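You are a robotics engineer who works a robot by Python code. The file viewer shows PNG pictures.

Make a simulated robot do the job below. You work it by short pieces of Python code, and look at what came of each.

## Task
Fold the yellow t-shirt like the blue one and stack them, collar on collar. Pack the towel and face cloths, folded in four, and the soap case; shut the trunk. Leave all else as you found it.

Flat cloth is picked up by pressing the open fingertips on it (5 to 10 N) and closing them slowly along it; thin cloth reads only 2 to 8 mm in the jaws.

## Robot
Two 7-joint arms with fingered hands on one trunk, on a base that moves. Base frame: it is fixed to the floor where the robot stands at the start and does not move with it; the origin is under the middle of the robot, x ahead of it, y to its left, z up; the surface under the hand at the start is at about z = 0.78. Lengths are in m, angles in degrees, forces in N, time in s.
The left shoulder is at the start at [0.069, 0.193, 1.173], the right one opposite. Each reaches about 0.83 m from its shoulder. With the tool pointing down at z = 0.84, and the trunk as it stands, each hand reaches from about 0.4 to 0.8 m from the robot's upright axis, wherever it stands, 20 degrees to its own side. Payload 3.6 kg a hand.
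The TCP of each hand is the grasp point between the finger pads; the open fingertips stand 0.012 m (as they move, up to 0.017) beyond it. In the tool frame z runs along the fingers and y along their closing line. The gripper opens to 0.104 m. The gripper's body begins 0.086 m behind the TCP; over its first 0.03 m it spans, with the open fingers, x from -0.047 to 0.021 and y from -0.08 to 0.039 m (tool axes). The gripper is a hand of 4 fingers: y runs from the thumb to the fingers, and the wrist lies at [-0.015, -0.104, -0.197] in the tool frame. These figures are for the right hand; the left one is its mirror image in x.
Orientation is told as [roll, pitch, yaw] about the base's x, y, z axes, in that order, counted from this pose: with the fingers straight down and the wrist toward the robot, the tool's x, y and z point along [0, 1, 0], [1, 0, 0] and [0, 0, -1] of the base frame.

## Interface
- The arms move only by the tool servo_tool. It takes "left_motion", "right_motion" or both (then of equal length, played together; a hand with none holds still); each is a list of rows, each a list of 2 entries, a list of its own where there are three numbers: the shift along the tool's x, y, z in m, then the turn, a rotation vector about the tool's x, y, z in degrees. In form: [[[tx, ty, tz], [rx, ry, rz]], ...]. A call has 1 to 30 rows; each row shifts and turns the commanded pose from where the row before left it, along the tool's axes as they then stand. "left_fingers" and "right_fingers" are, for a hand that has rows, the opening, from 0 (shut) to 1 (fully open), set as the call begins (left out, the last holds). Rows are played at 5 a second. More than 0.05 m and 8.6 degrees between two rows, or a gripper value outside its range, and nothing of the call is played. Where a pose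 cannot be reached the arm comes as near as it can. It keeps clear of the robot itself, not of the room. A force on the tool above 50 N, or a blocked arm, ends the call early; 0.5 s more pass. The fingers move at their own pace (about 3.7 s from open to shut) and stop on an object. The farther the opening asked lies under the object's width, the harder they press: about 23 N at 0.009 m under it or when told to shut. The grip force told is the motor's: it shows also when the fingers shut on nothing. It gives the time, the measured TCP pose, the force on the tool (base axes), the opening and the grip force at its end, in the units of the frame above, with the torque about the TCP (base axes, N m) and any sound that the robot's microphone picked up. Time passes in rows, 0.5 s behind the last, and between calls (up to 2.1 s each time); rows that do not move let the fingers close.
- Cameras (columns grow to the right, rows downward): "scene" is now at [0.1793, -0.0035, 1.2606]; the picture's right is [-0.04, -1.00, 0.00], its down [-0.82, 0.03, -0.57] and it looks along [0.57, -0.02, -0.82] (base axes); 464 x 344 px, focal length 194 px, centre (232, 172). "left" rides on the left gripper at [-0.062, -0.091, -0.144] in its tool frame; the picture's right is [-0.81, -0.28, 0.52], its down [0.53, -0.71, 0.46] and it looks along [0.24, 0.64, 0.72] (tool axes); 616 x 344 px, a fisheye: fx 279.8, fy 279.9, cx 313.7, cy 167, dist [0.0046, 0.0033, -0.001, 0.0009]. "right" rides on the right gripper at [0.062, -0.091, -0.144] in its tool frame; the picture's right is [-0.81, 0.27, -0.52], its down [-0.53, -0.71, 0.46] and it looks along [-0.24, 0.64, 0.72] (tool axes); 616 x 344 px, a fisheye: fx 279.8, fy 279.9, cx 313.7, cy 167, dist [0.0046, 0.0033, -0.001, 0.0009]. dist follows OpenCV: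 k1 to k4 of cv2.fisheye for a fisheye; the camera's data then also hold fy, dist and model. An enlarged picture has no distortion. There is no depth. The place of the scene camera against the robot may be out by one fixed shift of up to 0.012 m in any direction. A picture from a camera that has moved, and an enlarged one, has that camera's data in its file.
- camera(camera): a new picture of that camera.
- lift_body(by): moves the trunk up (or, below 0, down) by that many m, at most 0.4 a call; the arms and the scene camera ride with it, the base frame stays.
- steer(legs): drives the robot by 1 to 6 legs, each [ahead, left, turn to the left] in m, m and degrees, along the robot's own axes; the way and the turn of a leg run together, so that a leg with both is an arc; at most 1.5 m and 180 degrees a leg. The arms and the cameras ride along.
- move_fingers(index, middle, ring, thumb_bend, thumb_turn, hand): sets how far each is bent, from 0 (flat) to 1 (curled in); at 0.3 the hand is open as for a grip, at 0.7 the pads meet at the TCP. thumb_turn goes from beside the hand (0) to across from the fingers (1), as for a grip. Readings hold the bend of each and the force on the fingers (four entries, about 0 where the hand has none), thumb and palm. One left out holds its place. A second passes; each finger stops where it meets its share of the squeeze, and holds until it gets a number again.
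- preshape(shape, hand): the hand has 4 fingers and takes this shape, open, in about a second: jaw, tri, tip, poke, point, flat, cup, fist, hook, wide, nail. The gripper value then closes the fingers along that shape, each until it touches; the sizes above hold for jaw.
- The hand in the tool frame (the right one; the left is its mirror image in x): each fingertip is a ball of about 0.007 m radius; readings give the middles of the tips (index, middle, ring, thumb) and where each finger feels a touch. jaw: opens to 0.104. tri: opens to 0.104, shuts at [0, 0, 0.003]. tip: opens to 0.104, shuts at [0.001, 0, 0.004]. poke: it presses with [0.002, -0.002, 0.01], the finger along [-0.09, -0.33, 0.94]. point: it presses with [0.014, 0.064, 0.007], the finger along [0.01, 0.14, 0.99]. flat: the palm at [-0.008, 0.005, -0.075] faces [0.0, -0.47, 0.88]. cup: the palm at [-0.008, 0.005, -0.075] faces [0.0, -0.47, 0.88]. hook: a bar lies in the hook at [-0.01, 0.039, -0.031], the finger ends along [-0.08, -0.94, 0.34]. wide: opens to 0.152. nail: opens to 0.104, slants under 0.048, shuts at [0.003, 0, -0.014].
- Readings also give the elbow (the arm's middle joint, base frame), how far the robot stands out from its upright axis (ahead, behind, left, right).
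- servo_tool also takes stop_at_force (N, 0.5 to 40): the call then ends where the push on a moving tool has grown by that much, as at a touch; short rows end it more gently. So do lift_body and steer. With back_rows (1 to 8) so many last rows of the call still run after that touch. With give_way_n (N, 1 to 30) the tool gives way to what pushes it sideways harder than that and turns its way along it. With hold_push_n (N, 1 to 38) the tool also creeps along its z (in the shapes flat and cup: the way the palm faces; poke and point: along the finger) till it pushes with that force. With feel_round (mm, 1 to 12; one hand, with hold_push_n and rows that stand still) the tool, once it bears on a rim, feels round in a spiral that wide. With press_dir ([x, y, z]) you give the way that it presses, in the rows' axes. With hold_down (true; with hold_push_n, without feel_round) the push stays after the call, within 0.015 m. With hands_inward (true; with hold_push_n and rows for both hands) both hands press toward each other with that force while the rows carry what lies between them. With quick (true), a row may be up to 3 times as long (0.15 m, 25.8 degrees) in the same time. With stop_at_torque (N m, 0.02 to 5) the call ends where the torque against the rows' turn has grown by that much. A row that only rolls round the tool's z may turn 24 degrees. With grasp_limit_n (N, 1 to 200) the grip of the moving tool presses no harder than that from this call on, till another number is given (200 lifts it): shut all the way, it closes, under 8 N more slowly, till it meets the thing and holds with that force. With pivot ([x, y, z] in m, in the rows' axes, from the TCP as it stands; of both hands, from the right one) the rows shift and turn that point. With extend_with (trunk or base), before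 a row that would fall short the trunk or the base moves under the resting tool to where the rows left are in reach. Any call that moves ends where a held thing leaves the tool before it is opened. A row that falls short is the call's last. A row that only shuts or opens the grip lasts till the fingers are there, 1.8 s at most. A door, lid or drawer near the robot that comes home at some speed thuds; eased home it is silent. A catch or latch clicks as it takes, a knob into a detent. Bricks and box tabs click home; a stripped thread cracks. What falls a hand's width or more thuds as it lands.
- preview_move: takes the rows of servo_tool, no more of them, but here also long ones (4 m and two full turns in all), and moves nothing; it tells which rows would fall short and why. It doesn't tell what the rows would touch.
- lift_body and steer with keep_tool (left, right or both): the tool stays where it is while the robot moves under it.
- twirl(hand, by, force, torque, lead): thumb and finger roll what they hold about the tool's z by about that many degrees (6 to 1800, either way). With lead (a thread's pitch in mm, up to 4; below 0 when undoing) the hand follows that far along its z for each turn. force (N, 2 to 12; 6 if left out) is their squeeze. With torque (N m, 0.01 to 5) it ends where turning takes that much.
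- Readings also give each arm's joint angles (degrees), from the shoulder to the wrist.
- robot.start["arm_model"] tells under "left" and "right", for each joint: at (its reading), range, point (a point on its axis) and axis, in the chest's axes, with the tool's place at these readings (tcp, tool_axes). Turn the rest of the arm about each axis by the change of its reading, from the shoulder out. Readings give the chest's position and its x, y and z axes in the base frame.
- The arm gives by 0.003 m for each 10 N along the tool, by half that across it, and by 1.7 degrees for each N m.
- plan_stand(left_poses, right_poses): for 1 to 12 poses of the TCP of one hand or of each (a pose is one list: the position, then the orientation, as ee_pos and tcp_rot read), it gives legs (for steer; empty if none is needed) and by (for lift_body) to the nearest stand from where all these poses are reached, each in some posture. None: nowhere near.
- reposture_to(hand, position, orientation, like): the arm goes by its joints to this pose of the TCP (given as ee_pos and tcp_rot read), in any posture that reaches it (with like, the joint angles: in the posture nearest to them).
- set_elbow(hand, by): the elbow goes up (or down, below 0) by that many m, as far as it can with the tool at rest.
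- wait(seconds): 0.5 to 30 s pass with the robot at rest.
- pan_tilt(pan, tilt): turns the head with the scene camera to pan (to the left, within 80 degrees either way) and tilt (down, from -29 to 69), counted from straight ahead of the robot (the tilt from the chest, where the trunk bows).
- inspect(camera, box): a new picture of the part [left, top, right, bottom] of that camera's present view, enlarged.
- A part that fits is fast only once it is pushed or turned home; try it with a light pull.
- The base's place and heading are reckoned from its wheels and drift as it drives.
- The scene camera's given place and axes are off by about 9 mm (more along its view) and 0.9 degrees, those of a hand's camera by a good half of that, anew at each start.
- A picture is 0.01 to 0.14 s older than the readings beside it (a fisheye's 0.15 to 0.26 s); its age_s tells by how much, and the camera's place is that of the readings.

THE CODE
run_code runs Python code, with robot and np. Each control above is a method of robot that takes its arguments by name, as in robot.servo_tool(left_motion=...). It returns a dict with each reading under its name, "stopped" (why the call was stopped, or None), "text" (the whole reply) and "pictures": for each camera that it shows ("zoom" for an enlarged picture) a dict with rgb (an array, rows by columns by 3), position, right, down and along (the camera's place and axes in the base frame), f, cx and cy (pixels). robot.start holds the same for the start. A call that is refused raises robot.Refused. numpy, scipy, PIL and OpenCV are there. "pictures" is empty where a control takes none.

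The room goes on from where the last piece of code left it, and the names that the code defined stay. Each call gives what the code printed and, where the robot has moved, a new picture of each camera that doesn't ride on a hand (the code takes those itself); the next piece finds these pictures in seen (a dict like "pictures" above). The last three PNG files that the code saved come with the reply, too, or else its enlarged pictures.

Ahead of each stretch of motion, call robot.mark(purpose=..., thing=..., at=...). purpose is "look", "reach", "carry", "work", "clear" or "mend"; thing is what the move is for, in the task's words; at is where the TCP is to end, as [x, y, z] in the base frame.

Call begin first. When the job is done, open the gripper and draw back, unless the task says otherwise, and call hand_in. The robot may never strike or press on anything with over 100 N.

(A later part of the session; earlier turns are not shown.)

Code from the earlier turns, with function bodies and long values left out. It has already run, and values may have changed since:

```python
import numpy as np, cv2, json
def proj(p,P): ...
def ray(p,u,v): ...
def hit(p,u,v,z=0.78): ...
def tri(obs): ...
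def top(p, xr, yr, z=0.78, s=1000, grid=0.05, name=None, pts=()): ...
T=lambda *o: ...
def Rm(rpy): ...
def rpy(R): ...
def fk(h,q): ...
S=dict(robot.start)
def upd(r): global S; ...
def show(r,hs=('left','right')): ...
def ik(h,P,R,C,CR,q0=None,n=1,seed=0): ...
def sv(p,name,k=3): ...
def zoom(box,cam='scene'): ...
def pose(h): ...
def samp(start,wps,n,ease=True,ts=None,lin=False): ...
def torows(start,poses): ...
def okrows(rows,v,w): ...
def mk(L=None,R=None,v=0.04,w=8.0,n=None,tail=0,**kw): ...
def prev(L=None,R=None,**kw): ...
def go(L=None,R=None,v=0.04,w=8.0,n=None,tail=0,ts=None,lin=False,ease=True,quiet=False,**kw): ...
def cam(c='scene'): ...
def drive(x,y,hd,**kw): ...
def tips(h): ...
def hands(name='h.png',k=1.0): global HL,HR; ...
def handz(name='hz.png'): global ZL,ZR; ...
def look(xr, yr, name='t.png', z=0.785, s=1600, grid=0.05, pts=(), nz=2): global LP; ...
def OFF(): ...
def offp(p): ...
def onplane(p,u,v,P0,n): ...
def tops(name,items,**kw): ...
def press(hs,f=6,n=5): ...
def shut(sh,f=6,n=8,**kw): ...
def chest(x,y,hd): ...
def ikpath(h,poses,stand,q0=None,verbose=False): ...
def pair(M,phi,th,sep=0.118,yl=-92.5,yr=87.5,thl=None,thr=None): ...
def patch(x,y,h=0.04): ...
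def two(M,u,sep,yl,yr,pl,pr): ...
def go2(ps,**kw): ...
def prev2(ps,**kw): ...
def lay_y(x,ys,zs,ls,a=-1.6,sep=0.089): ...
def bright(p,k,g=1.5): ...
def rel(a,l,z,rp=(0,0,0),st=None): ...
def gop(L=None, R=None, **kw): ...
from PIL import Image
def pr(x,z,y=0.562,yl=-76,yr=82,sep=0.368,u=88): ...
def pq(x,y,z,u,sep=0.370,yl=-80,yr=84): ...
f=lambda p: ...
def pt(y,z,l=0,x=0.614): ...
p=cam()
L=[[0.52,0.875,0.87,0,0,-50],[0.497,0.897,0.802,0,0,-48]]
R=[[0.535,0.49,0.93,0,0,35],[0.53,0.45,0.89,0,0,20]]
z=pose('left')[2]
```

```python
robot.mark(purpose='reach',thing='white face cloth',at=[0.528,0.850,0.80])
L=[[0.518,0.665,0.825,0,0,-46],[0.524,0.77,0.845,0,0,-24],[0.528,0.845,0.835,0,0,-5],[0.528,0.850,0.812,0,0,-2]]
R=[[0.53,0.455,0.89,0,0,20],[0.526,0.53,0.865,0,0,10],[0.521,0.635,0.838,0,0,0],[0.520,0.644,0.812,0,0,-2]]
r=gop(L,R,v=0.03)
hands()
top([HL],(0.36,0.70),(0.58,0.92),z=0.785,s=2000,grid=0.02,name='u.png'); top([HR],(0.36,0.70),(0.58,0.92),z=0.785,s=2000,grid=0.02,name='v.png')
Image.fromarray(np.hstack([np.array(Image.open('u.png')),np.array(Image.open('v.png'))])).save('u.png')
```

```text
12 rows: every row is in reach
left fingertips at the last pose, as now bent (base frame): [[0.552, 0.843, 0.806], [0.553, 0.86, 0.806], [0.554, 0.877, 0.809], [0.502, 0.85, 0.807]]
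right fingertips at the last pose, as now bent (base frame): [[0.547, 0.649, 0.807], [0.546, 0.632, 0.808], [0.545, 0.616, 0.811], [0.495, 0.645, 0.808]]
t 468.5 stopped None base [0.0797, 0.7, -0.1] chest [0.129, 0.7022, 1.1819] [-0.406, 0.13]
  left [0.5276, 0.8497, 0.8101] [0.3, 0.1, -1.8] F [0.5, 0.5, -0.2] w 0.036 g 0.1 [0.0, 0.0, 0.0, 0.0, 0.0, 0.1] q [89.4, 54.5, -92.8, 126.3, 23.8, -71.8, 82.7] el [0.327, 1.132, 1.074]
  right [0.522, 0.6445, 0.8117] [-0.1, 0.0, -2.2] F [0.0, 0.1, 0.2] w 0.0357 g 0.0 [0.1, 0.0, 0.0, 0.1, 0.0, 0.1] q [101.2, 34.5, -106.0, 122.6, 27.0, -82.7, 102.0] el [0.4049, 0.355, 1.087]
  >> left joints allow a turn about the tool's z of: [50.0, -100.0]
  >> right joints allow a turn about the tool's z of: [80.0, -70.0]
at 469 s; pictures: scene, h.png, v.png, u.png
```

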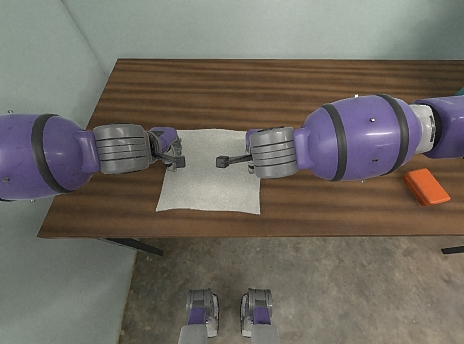

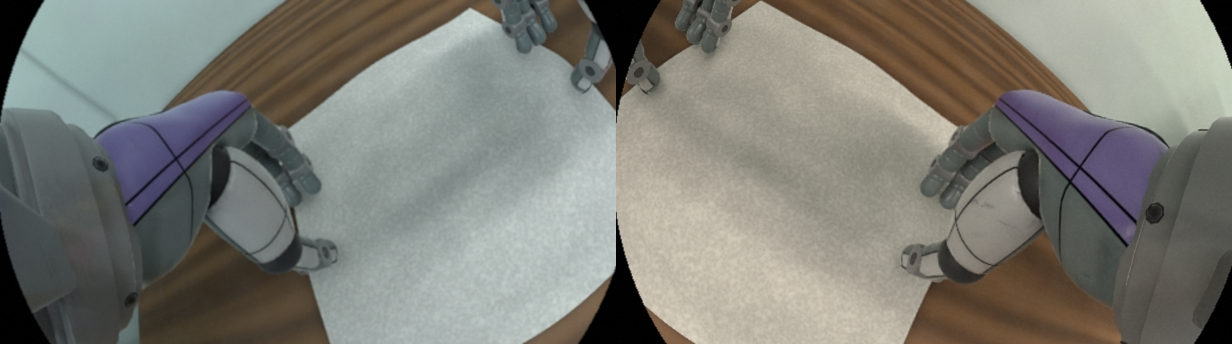

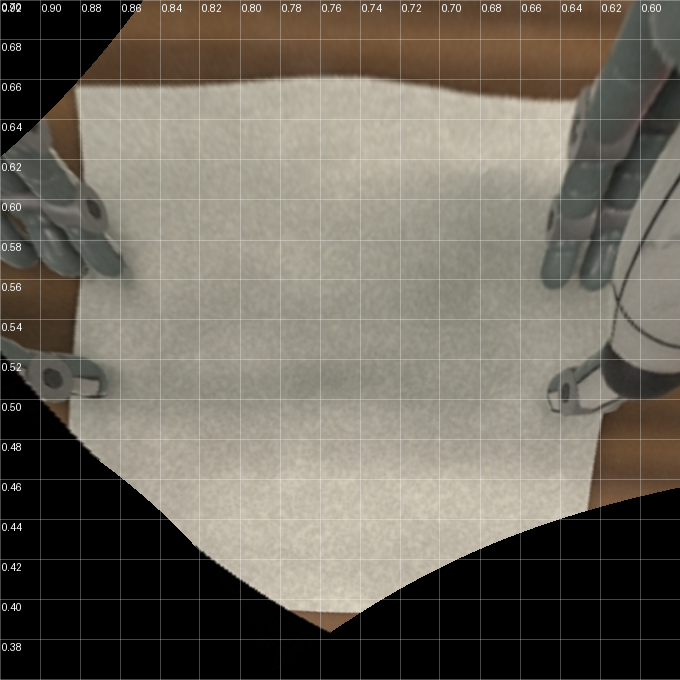

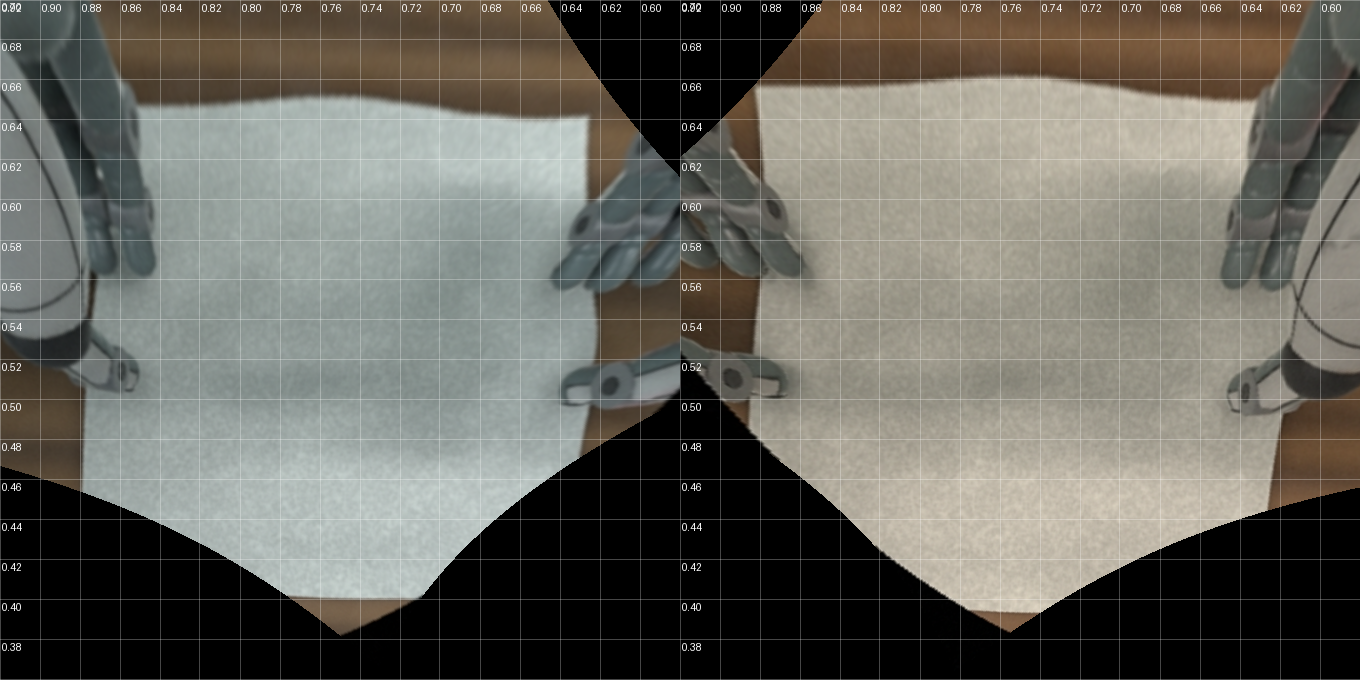

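```python
robot.mark(purpose='work',thing='white face cloth',at=[0.527,0.850,0.795])
r=go([[0.527,0.850,0.801,0,0,-2]],[[0.520,0.644,0.801,0,0,-2]],v=0.01,quiet=True)
r=press(['left','right'],6.5,5)
r=shut(dict(left=0,right=0),6.5,8)
handz()
```

```text
t 470.6 stopped None base [0.0797, 0.7, -0.1] chest [0.1278, 0.7021, 1.1821] [-0.406, 0.13]
  left [0.5275, 0.8494, 0.7942] [-0.3, -0.2, -2.4] F [-0.3, 1.1, 8.0] w 0.036 g 0.1 [0.1, 0.1, 0.0, 0.1, 0.0, 0.0] q [87.2, 54.2, -93.2, 124.3, 21.1, -69.0, 83.1] el [0.324, 1.131, 1.067]
  right [0.5195, 0.6435, 0.7946] [0.0, -0.1, -2.2] F [-0.2, 0.0, 6.5] w 0.0353 g 0.1 [0.1, 0.0, 0.0, 0.0, 0.1, 0.0] q [98.8, 34.3, -106.9, 121.0, 24.2, -81.5, 102.5] el [0.402, 0.356, 1.076]
  >> left joints allow a turn about the tool's z of: [50.0, -100.0]
  >> right joints allow a turn about the tool's z of: [90.0, -70.0]
t 474.4 stopped None base [0.0797, 0.7, -0.1] chest [0.1282, 0.702, 1.182] [-0.406, 0.13]
  left [0.5271, 0.8491, 0.7951] [-0.4, -0.1, -2.4] F [1.4, -0.1, 6.2] w 0.0 g 23.9 [0.0, 0.0, 0.0, 0.0, 0.0, 0.0] q [87.2, 54.4, -93.0, 124.6, 21.3, -69.1, 83.0] el [0.324, 1.131, 1.067]
  right [0.5199, 0.6437, 0.7953] [0.0, -0.1, -2.2] F [0.3, -0.2, 6.4] w 0.0 g 23.1 [0.1, 0.0, 0.0, 0.0, 0.0, 0.0] q [98.9, 34.3, -106.7, 121.1, 24.2, -81.6, 102.4] el [0.402, 0.356, 1.076]
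  >> left joints allow a turn about the tool's z of: [50.0, -100.0]
  >> right joints allow a turn about the tool's z of: [90.0, -70.0]
[[[-0.0061, 0.0039, 0.0048], [0.0117, 0.0043, 0.0034], [0.0275, -0.0002, 0.0009], [0.0004, -0.0111, 0.0036]], [[0.0072, 0.0049, 0.0047], [-0.0117, 0.0038, 0.0039], [-0.0272, 0.0003, -0.0002], [0.0001, -0.0095, 0.0048]]]
at 474 s; pictures: scene, hz.png
```

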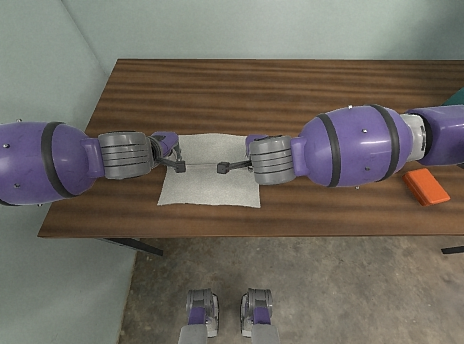

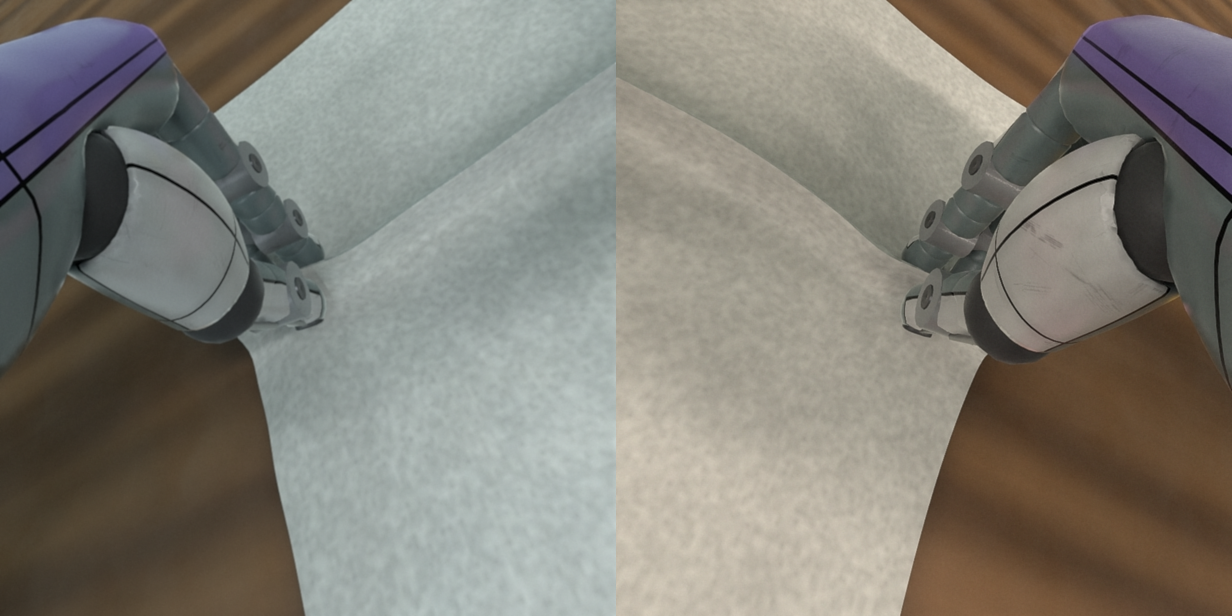

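```python
robot.mark(purpose='work',thing='white face cloth',at=[0.52,0.60,0.94])
def pw(x,y,z,l=0,sep=0.204): return two([x,y,z],88,sep,-2,-2,l,l)
ps=[pw(0.5235,0.7465,0.83),pw(0.5235,0.74,0.90),pw(0.522,0.715,0.94)]
r=gop([p[0] for p in ps],[p[1] for p in ps],v=0.025)
hands(); a=zoom([130,100,330,250]); sv(a,'a.png',2)
```

```text
8 rows: every row is in reach
left fingertips at the last pose, as now bent (base frame): [[0.53, 0.811, 0.931], [0.53, 0.829, 0.932], [0.527, 0.845, 0.935], [0.515, 0.817, 0.932]]
right fingertips at the last pose, as now bent (base frame): [[0.524, 0.62, 0.932], [0.522, 0.602, 0.933], [0.517, 0.586, 0.937], [0.508, 0.613, 0.933]]
t 476.5 stopped None base [0.0797, 0.7, -0.1] chest [0.1289, 0.7023, 1.1818] [-0.406, 0.13]
  left [0.5257, 0.8167, 0.9368] [0.1, -0.1, -1.9] F [1.0, 0.5, -0.1] w 0.0 g 22.7 [0.0, 0.0, 0.0, 0.1, 0.1, 0.0] q [103.2, 50.7, -82.8, 135.2, 43.9, -88.1, 81.2] el [0.361, 1.117, 1.121]
  right [0.5182, 0.6133, 0.9379] [0.0, 0.0, -1.7] F [0.1, 0.1, -0.3] w 0.0 g 23.1 [0.1, 0.0, 0.1, 0.0, 0.1, 0.1] q [113.8, 44.0, -94.2, 134.8, 46.1, -89.3, 94.0] el [0.39, 0.313, 1.153]
  >> left joints allow a turn about the tool's z of: [240.0, -90.0]
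  >> right joints allow a turn about the tool's z of: [80.0, -250.0]
at 477 s; pictures: scene, h.png, a.png
```

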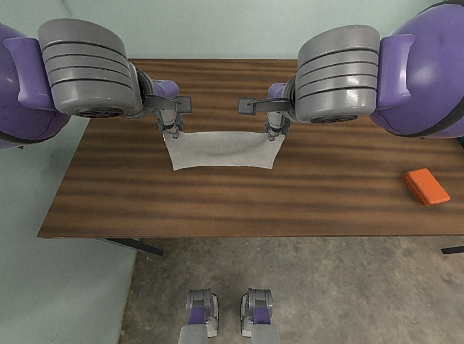

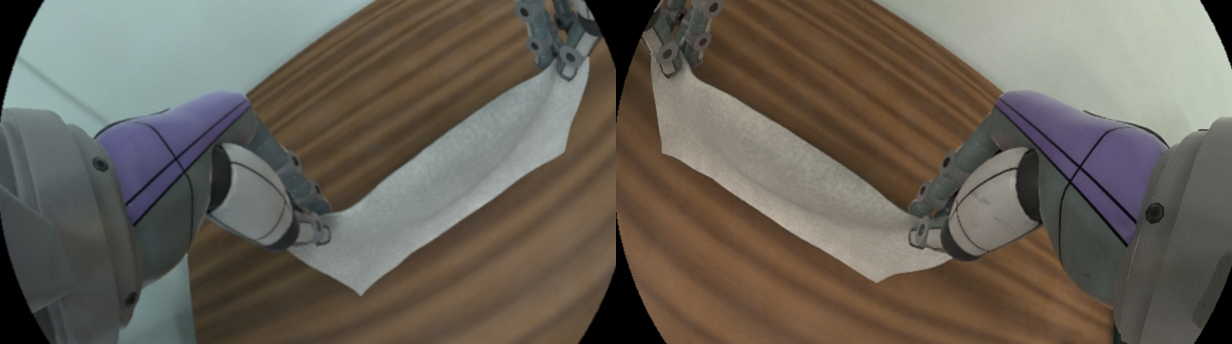

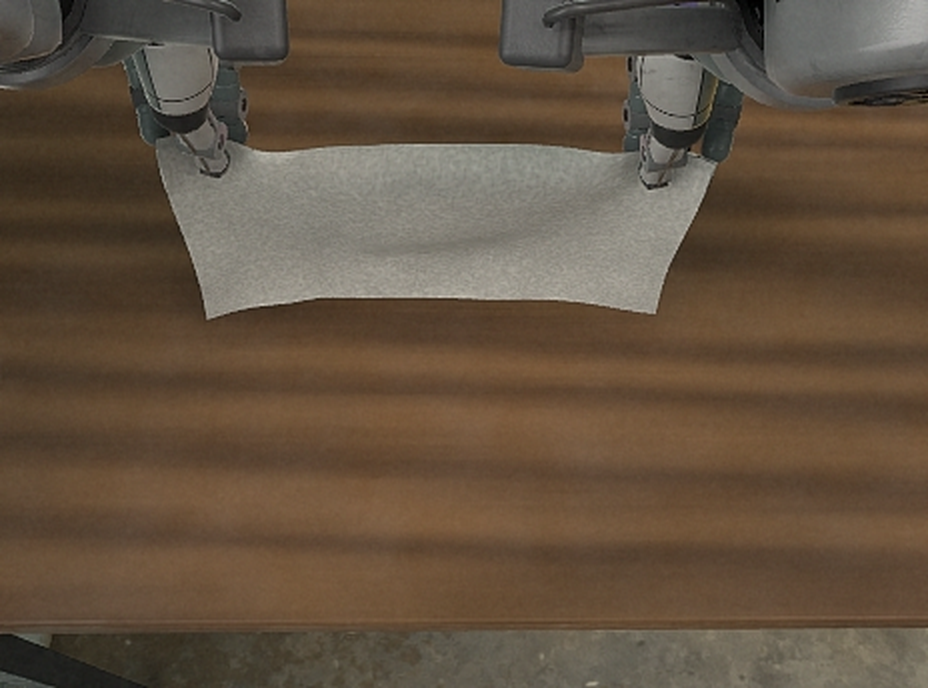

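```python
print(tri([(a,207/2,319/2),(HL,361,295)]),tri([(a,657/2,314/2),(HR,877-616,282)]))
robot.mark(purpose='work',thing='white face cloth',at=[0.68,0.61,0.805])
ps=[pw(0.53,0.714,0.918,2),pw(0.57,0.712,0.90,6),pw(0.615,0.711,0.868,10),pw(0.657,0.709,0.828,13),pw(0.68,0.708,0.805,15)]
r=gop([p[0] for p in ps],[p[1] for p in ps],v=0.02)
hands(); look((0.45,0.75),(0.52,0.90),z=0.786,s=2400,grid=0.02,name='t.png')
```

```text
(array([0.5067, 0.8612, 0.7773]), [np.float64(0.001619976108971775), np.float64(0.0016199761089717606)]) (array([0.5038, 0.5896, 0.7902]), [np.float64(0.0028139734278521487), np.float64(0.0028139734278521174)])
14 rows: every row is in reach
left fingertips at the last pose, as now bent (base frame): [[0.686, 0.805, 0.798], [0.687, 0.823, 0.799], [0.684, 0.839, 0.803], [0.672, 0.811, 0.803]]
right fingertips at the last pose, as now bent (base frame): [[0.68, 0.612, 0.798], [0.679, 0.594, 0.799], [0.675, 0.578, 0.804], [0.666, 0.606, 0.803]]
t 480.6 stopped None base [0.0797, 0.7, -0.1] chest [0.1288, 0.7021, 1.1821] [-0.406, 0.13]
  left [0.6827, 0.8107, 0.8043] [0.3, 15.1, -1.9] F [0.6, 0.3, 0.0] w 0.0 g 23.1 [0.1, 0.0, 0.0, 0.0, 0.2, 0.0] q [97.5, 27.8, -84.7, 74.1, 56.9, -66.3, 49.7] el [0.42, 1.014, 1.075]
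  right [0.6756, 0.6053, 0.804] [0.1, 15.1, -2.1] F [0.0, 0.6, 0.4] w 0.0 g 23.3 [0.0, 0.0, 0.1, 0.0, 0.0, 0.0] q [103.6, 26.7, -95.5, 75.8, 60.9, -63.2, 59.9] el [0.428, 0.395, 1.099]
  >> left joints allow a turn about the tool's z of: [70.0, -70.0]
  >> right joints allow a turn about the tool's z of: [70.0, -80.0]
at 481 s; pictures: scene, h.png, t.png
```

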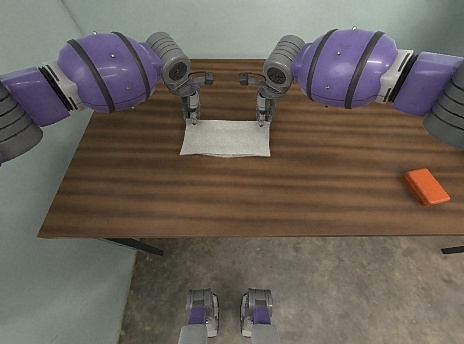

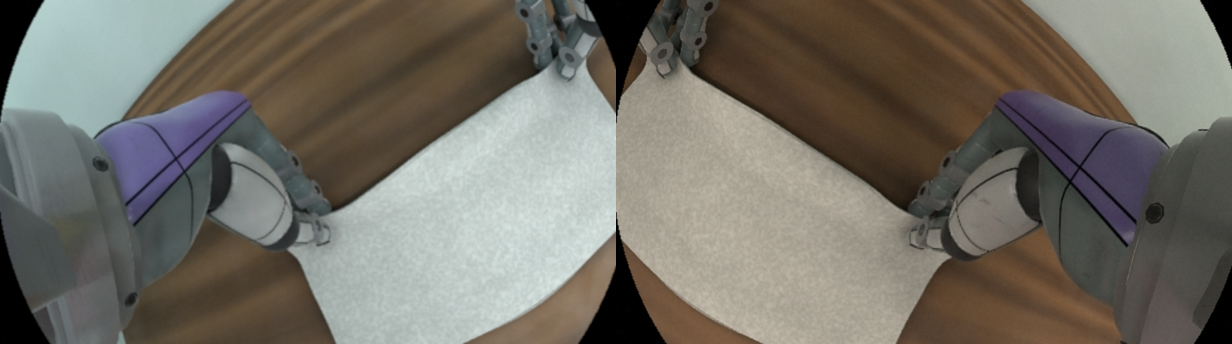

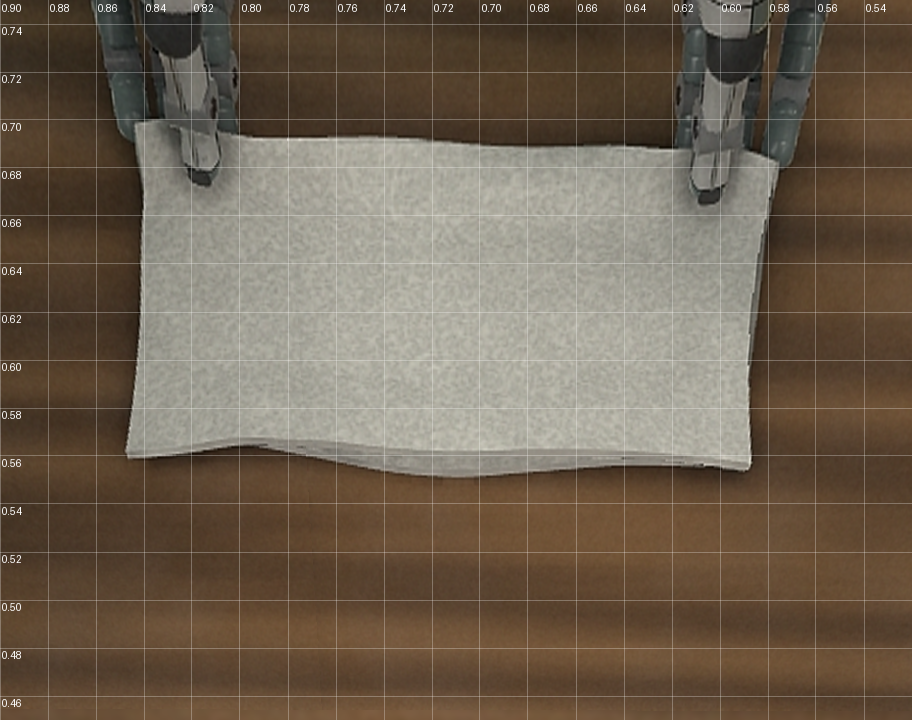

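```python
robot.mark(purpose='clear',thing='white face cloth',at=[0.68,0.81,0.85])
r=go2([pw(0.682,0.708,0.810,15)],n=5,left_fingers=0.33,right_fingers=0.33,quiet=True)
robot.mark(purpose='reach',thing='white face cloth',at=[0.662,0.717,0.81])
L=[[0.692,0.815,0.845,0,11,-6],[0.685,0.82,0.87,0,4,-45],[0.668,0.76,0.865,0,0,-82],[0.662,0.717,0.845,0,0,-92]]
R=[[0.683,0.602,0.845,0,11,2],[0.62,0.605,0.87,0,4,42],[0.583,0.675,0.865,0,0,78],[0.578,0.720,0.845,0,0,88]]
r=gop(L,R,v=0.03,left_fingers=0.52,right_fingers=0.42)
hands(); look((0.45,0.75),(0.52,0.90),z=0.788,s=2400,grid=0.02,name='t.png')
top([HL],(0.50,0.74),(0.55,0.89),z=0.788,s=2000,grid=0.02,name='u.png'); top([HR],(0.50,0.74),(0.55,0.89),z=0.788,s=2000,grid=0.02,name='v.png')
Image.fromarray(np.hstack([np.array(Image.open('u.png')),np.array(Image.open('v.png'))])).save('v.png')
```

```text
18 rows: every row is in reach
left fingertips at the last pose, as now bent (base frame): [[0.656, 0.693, 0.841], [0.673, 0.693, 0.841], [0.689, 0.692, 0.845], [0.664, 0.742, 0.842]]
right fingertips at the last pose, as now bent (base frame): [[0.573, 0.744, 0.841], [0.59, 0.743, 0.841], [0.607, 0.743, 0.845], [0.577, 0.695, 0.842]]
t 486.0 stopped None base [0.0797, 0.7, -0.1] chest [0.1289, 0.7022, 1.1818] [-0.406, 0.13]
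  left [0.6623, 0.7167, 0.8448] [-0.1, -0.2, -91.7] F [0.6, 0.6, -0.1] w 0.0522 g 0.1 [0.1, 0.1, 0.1, 0.0, 0.1, 0.0] q [97.7, 19.3, -76.3, 57.3, 103.4, -65.9, -63.5] el [0.435, 0.97, 1.075]
  right [0.5778, 0.7202, 0.8448] [0.0, 0.3, 88.1] F [0.1, 0.1, 0.1] w 0.0441 g 0.1 [0.0, 0.0, 0.0, 0.0, 0.0, 0.0] q [103.8, 28.5, -93.5, 87.5, 100.0, -48.2, -37.9] el [0.425, 0.386, 1.101]
  >> left joints allow a turn about the tool's z of: [20.0, -80.0]
  >> right joints allow a turn about the tool's z of: [130.0, -80.0]
at 486 s; pictures: scene, t.png, u.png, v.png
```

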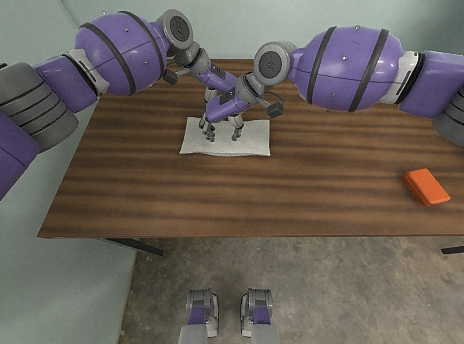

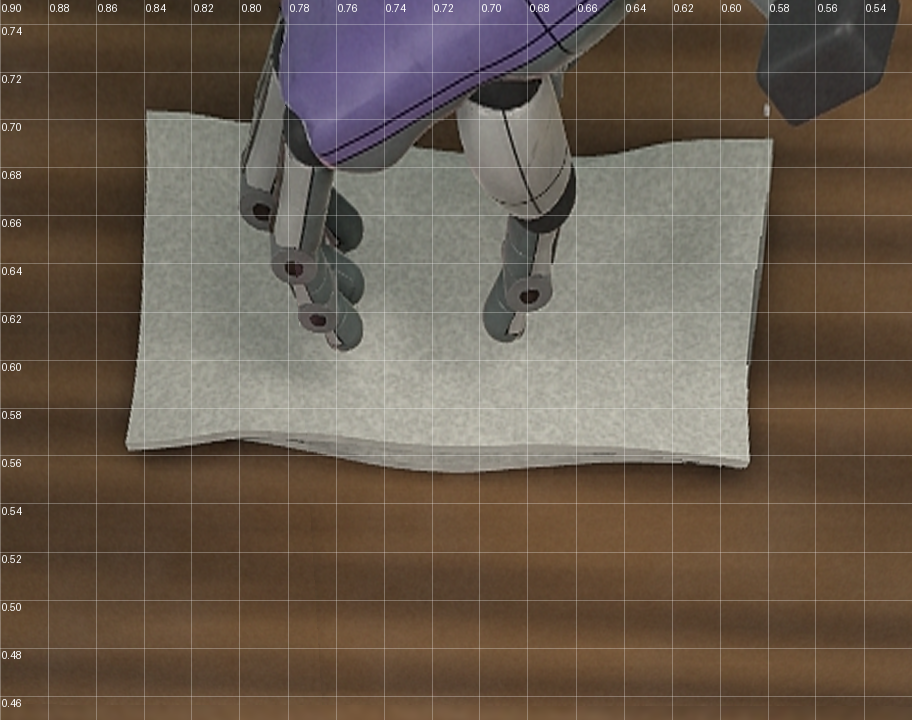

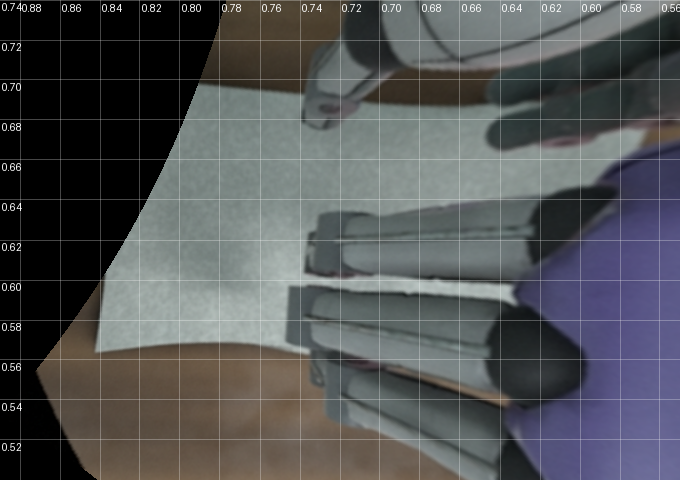

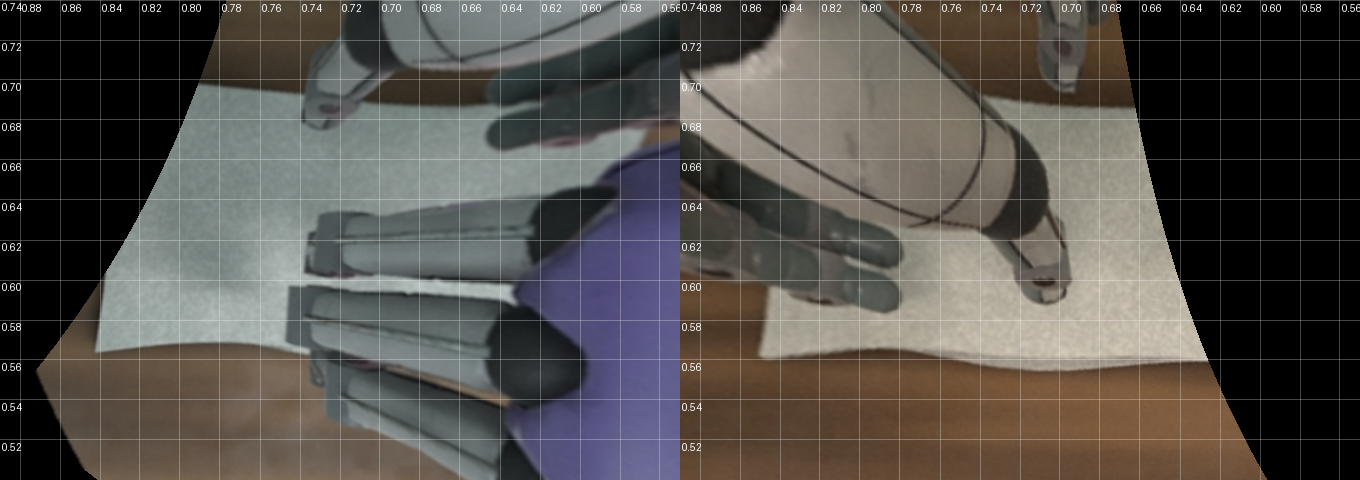

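```python
a=zoom([170,125,220,165]); uv,_=proj(HL,np.array([[0.563,0.847,0.788]])); print(uv)
u,v=uv[0]; b=zoom([max(0,u-70),max(0,v-70),min(616,u+70),min(344,v+70)],'left')
uv,_=proj(HR,np.array([[0.563,0.83,0.788]])); u,v=uv[0]; c=zoom([max(0,u-50),max(0,v-50),min(616,u+50),min(344,v+50)],'right')
f=lambda p: np.array(Image.fromarray(p['rgb']).resize((616,616)))
Image.fromarray(np.hstack([f(a),f(b),f(c)])).save('ab.png')
```

```text
[[551.7442 320.7207]]
at 486 s; pictures: ab.png
```

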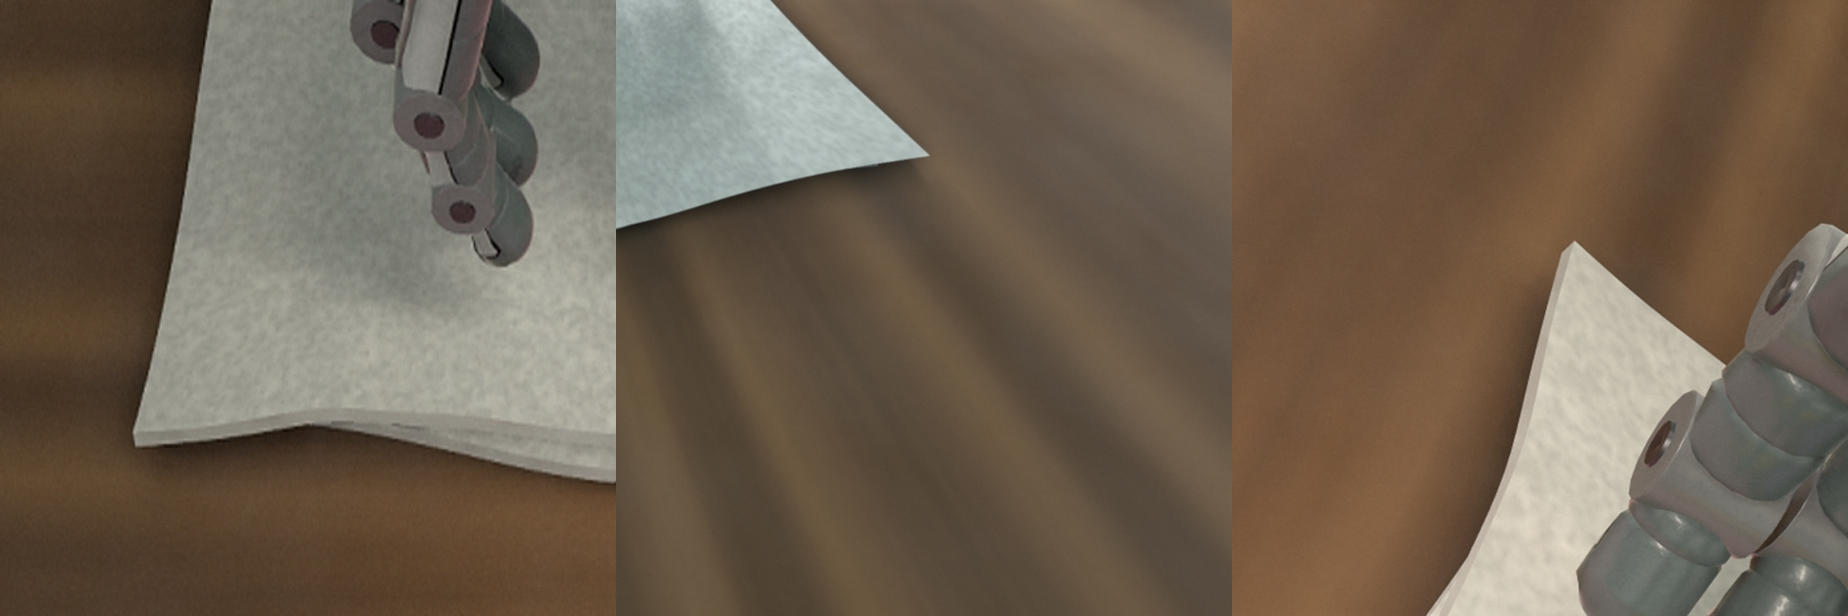

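```python
robot.mark(purpose='work',thing='white face cloth',at=[0.579,0.7205,0.797])
r=gop([[0.663,0.715,0.803,0,0,-93]],[[0.579,0.7205,0.803,0,0,87]],v=0.02,quiet=True)
r=press(['left','right'],6.5,5)
r=shut(dict(left=0,right=0),6.5,10)
handz()
```

```text
3 rows: every row is in reach
left fingertips at the last pose, as now bent (base frame): [[0.655, 0.682, 0.799], [0.672, 0.681, 0.799], [0.688, 0.679, 0.803], [0.665, 0.751, 0.8]]
right fingertips at the last pose, as now bent (base frame): [[0.575, 0.749, 0.799], [0.592, 0.748, 0.799], [0.609, 0.747, 0.803], [0.578, 0.69, 0.8]]
t 488.6 stopped None base [0.0797, 0.7, -0.1] chest [0.128, 0.7022, 1.1819] [-0.406, 0.13]
  left [0.6627, 0.7152, 0.7976] [0.0, 0.1, -93.0] F [0.1, 1.4, 5.7] w 0.0525 g 0.0 [0.0, 0.1, 0.1, 0.0, 0.0, 0.0] q [93.7, 15.1, -75.4, 48.7, 102.6, -64.9, -71.3] el [0.432, 0.948, 1.053]
  right [0.579, 0.7204, 0.7974] [-0.1, -0.3, 87.0] F [-0.5, -0.7, 5.5] w 0.0441 g 0.1 [0.1, 0.0, 0.0, 0.1, 0.1, 0.1] q [98.1, 27.0, -93.5, 82.9, 98.0, -44.6, -41.4] el [0.419, 0.393, 1.073]
  >> left joints allow a turn about the tool's z of: [10.0, -80.0]
  >> right joints allow a turn about the tool's z of: [130.0, -80.0]
t 493.2 stopped None base [0.0797, 0.7, -0.1] chest [0.1279, 0.7022, 1.1819] [-0.406, 0.13]
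  left [0.6631, 0.7151, 0.7977] [0.0, 0.0, -93.0] F [0.7, 0.2, 6.9] w 0.0 g 22.9 [0.0, 0.0, 0.1, 0.0, 0.0, 0.0] q [93.6, 15.0, -75.2, 48.5, 102.4, -65.0, -71.3] el [0.432, 0.948, 1.053]
  right [0.5798, 0.721, 0.7996] [-0.2, -0.4, 87.1] F [0.0, 1.1, 6.5] w 0.0 g 23.3 [0.1, 0.0, 0.1, 0.0, 0.0, 0.0] q [98.2, 27.0, -93.3, 82.9, 98.1, -44.8, -41.5] el [0.42, 0.393, 1.073]
  >> left joints allow a turn about the tool's z of: [10.0, -80.0]
  >> right joints allow a turn about the tool's z of: [130.0, -80.0]
[[[-0.0064, 0.0054, 0.0042], [0.0098, 0.006, 0.0028], [0.0267, 0.0003, -0.0005], [-0.0039, -0.0129, 0.0028]], [[0.0058, 0.0037, 0.0059], [-0.0116, 0.0073, 0.0057], [-0.0282, 0.002, 0.0005], [-0.0031, -0.0119, 0.0021]]]
at 493 s; pictures: scene, hz.png
```

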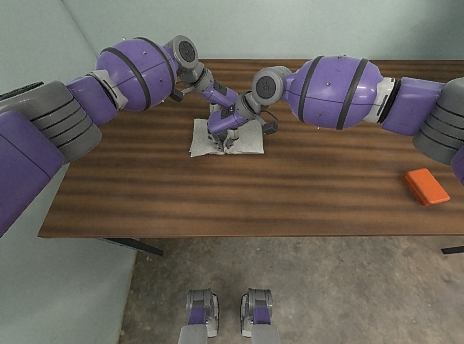

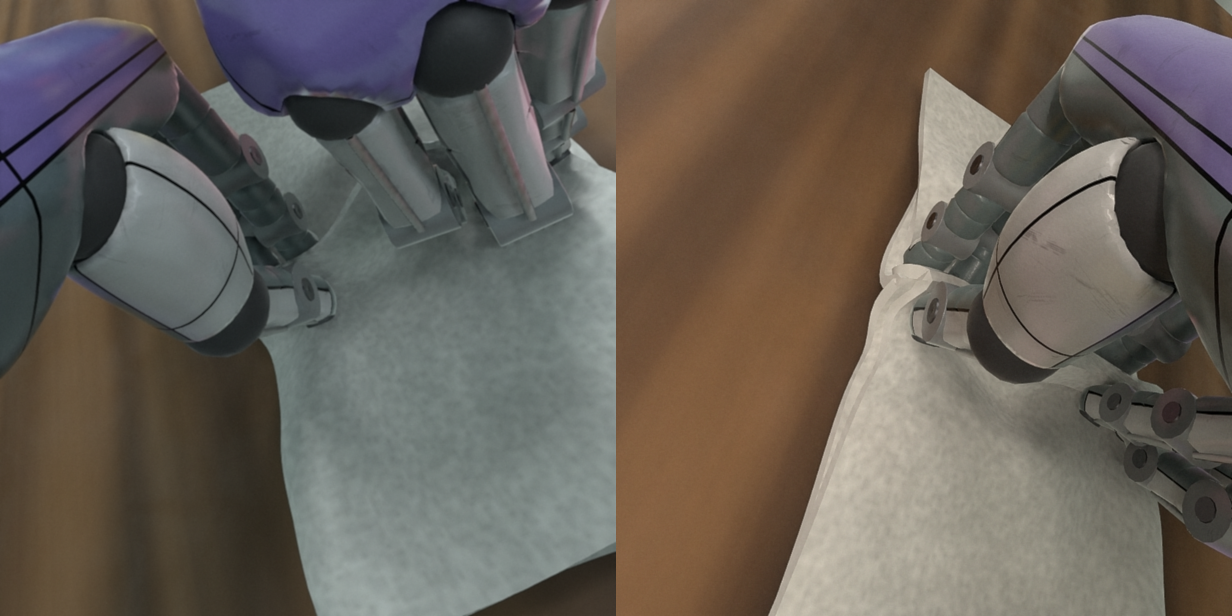

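```python
robot.mark(purpose='work',thing='white face cloth',at=[0.56,0.73,1.07])
ps=[two([0.621,0.718,0.83],-3.7,0.084,-93,87,0,0),two([0.621,0.718,0.93],-3,0.084,-93,87,0,0),two([0.60,0.73,1.07],0,0.084,-90,90,0,0)]
r=prev([p[0] for p in ps],[p[1] for p in ps])
if 'every row is in reach' in r['text']:
    r=go2(ps[:1],v=0.015,quiet=True); print(S['left_fingertips'],S['right_fingertips'],r['stopped'])
    if not r['stopped']: r=go2(ps[1:],v=0.04)
hands(); a=zoom([150,20,290,150]); sv(a,'a.png',2)
```

```text
9 rows: every row is in reach
left fingertips at the last pose, as now bent (base frame): [[0.635, 0.725, 1.061], [0.652, 0.724, 1.063], [0.669, 0.73, 1.066], [0.638, 0.743, 1.063]]
right fingertips at the last pose, as now bent (base frame): [[0.553, 0.734, 1.061], [0.571, 0.737, 1.06], [0.587, 0.732, 1.065], [0.562, 0.718, 1.064]]
[[-0.0064, 0.0054, 0.0042], [0.0098, 0.006, 0.0028], [0.0267, 0.0003, -0.0005], [-0.0039, -0.0129, 0.0028]] [[0.0064, 0.0033, 0.0031], [-0.0135, 0.005, 0.0052], [-0.0265, 0.0006, 0.0006], [-0.0031, -0.0119, 0.0021]] None
t 496.7 stopped None base [0.0797, 0.7, -0.1] chest [0.1289, 0.7023, 1.1814] [-0.406, 0.13]
  left [0.6419, 0.7302, 1.0696] [0.2, 0.0, -90.1] F [-0.6, 0.1, -0.2] w 0.0 g 22.6 [0.1, 0.0, 0.0, 0.0, 0.0, 0.0] q [117.1, 25.8, -69.7, 71.3, 108.4, -81.7, -43.4] el [0.44, 1.005, 1.178]
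  right [0.5579, 0.7299, 1.0702] [0.1, 0.4, 89.8] F [1.2, 0.6, -0.1] w 0.0 g 23.3 [0.1, 0.1, 0.0, 0.0, 0.0, 0.0] q [124.8, 29.3, -82.1, 93.9, 112.3, -67.5, -25.9] el [0.43, 0.382, 1.211]
  >> left joints allow a turn about the tool's z of: [50.0, -80.0]
  >> right joints allow a turn about the tool's z of: [130.0, -80.0]
at 497 s; pictures: scene, h.png, a.png
```

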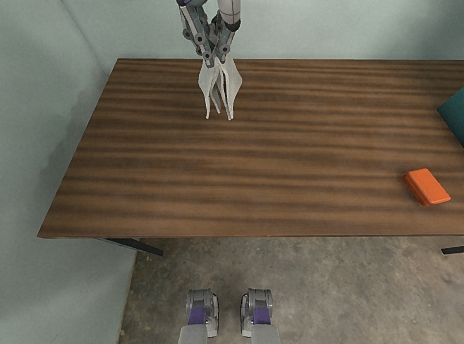

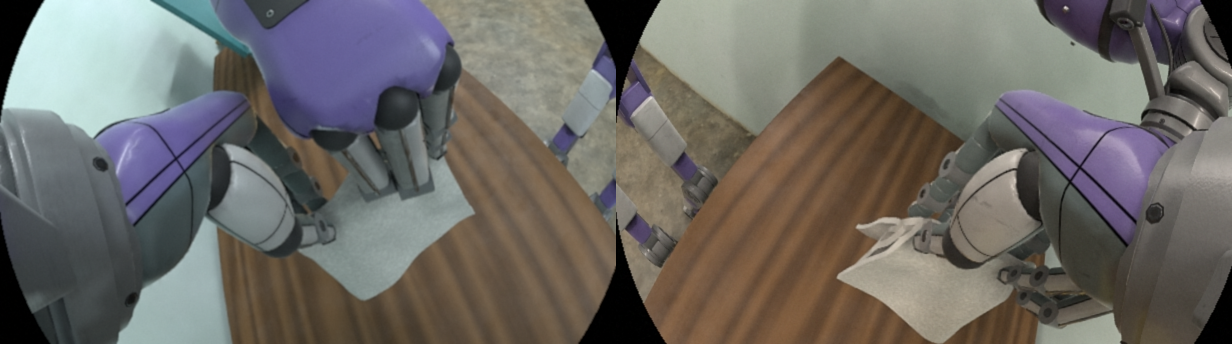

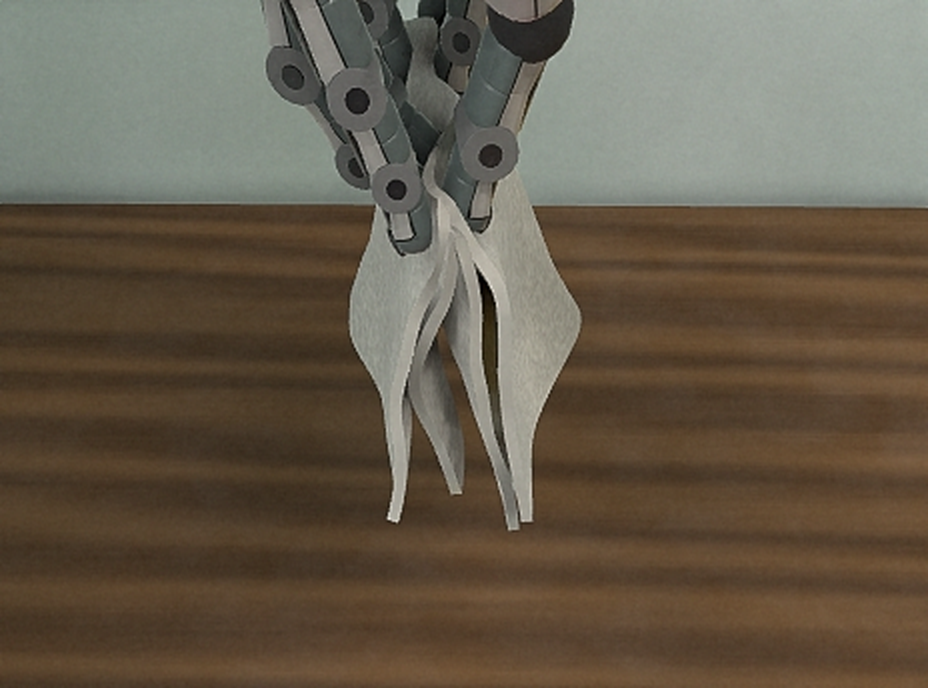

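```python
robot.mark(purpose='carry',thing='white face cloth',at=[0.57,-0.30,1.07])
print(tri([(a,527/2,522/2),(HR,838-616,277)]),tri([(a,581/2,320/2),(HR,938-616,342)]))
r=drive(0.085,-0.355,-1)
look((0.36,0.80),(-0.60,-0.0),z=0.82,s=2200,grid=0.02,name='t.png'); top(LP,(0.36,0.80),(-0.60,-0.0),z=0.90,s=1600,grid=0.02,name='u.png'); hands()
```

```text
(array([0.5425, 0.6996, 0.9369]), [np.float64(0.0019835639241403526), np.float64(0.0019835639241404007)]) (array([0.6755, 0.6757, 0.931 ]), [np.float64(2.2451742068967922e-05), np.float64(2.245174206906954e-05)])
t 507.0 stopped None base [0.0907, -0.3562, -0.1] chest [0.1414, -0.3559, 1.1814] [-0.405, 0.131]
  left [0.6541, -0.3295, 1.0695] [0.2, 0.1, -90.4] F [-0.4, -0.3, -0.3] w 0.0 g 23.5 [0.0, 0.0, 0.0, 0.0, 0.0, 0.0] q [117.1, 25.8, -69.7, 71.4, 108.4, -81.8, -43.4] el [0.453, -0.053, 1.178]
  right [0.5704, -0.3295, 1.0697] [0.1, 0.3, 89.6] F [1.0, 0.4, 0.1] w 0.0 g 23.4 [0.1, 0.0, 0.0, 0.0, 0.0, 0.0] q [124.7, 29.2, -82.1, 93.9, 112.3, -67.4, -25.8] el [0.441, -0.677, 1.21]
at 509 s; pictures: scene, t.png, u.png, h.png
```

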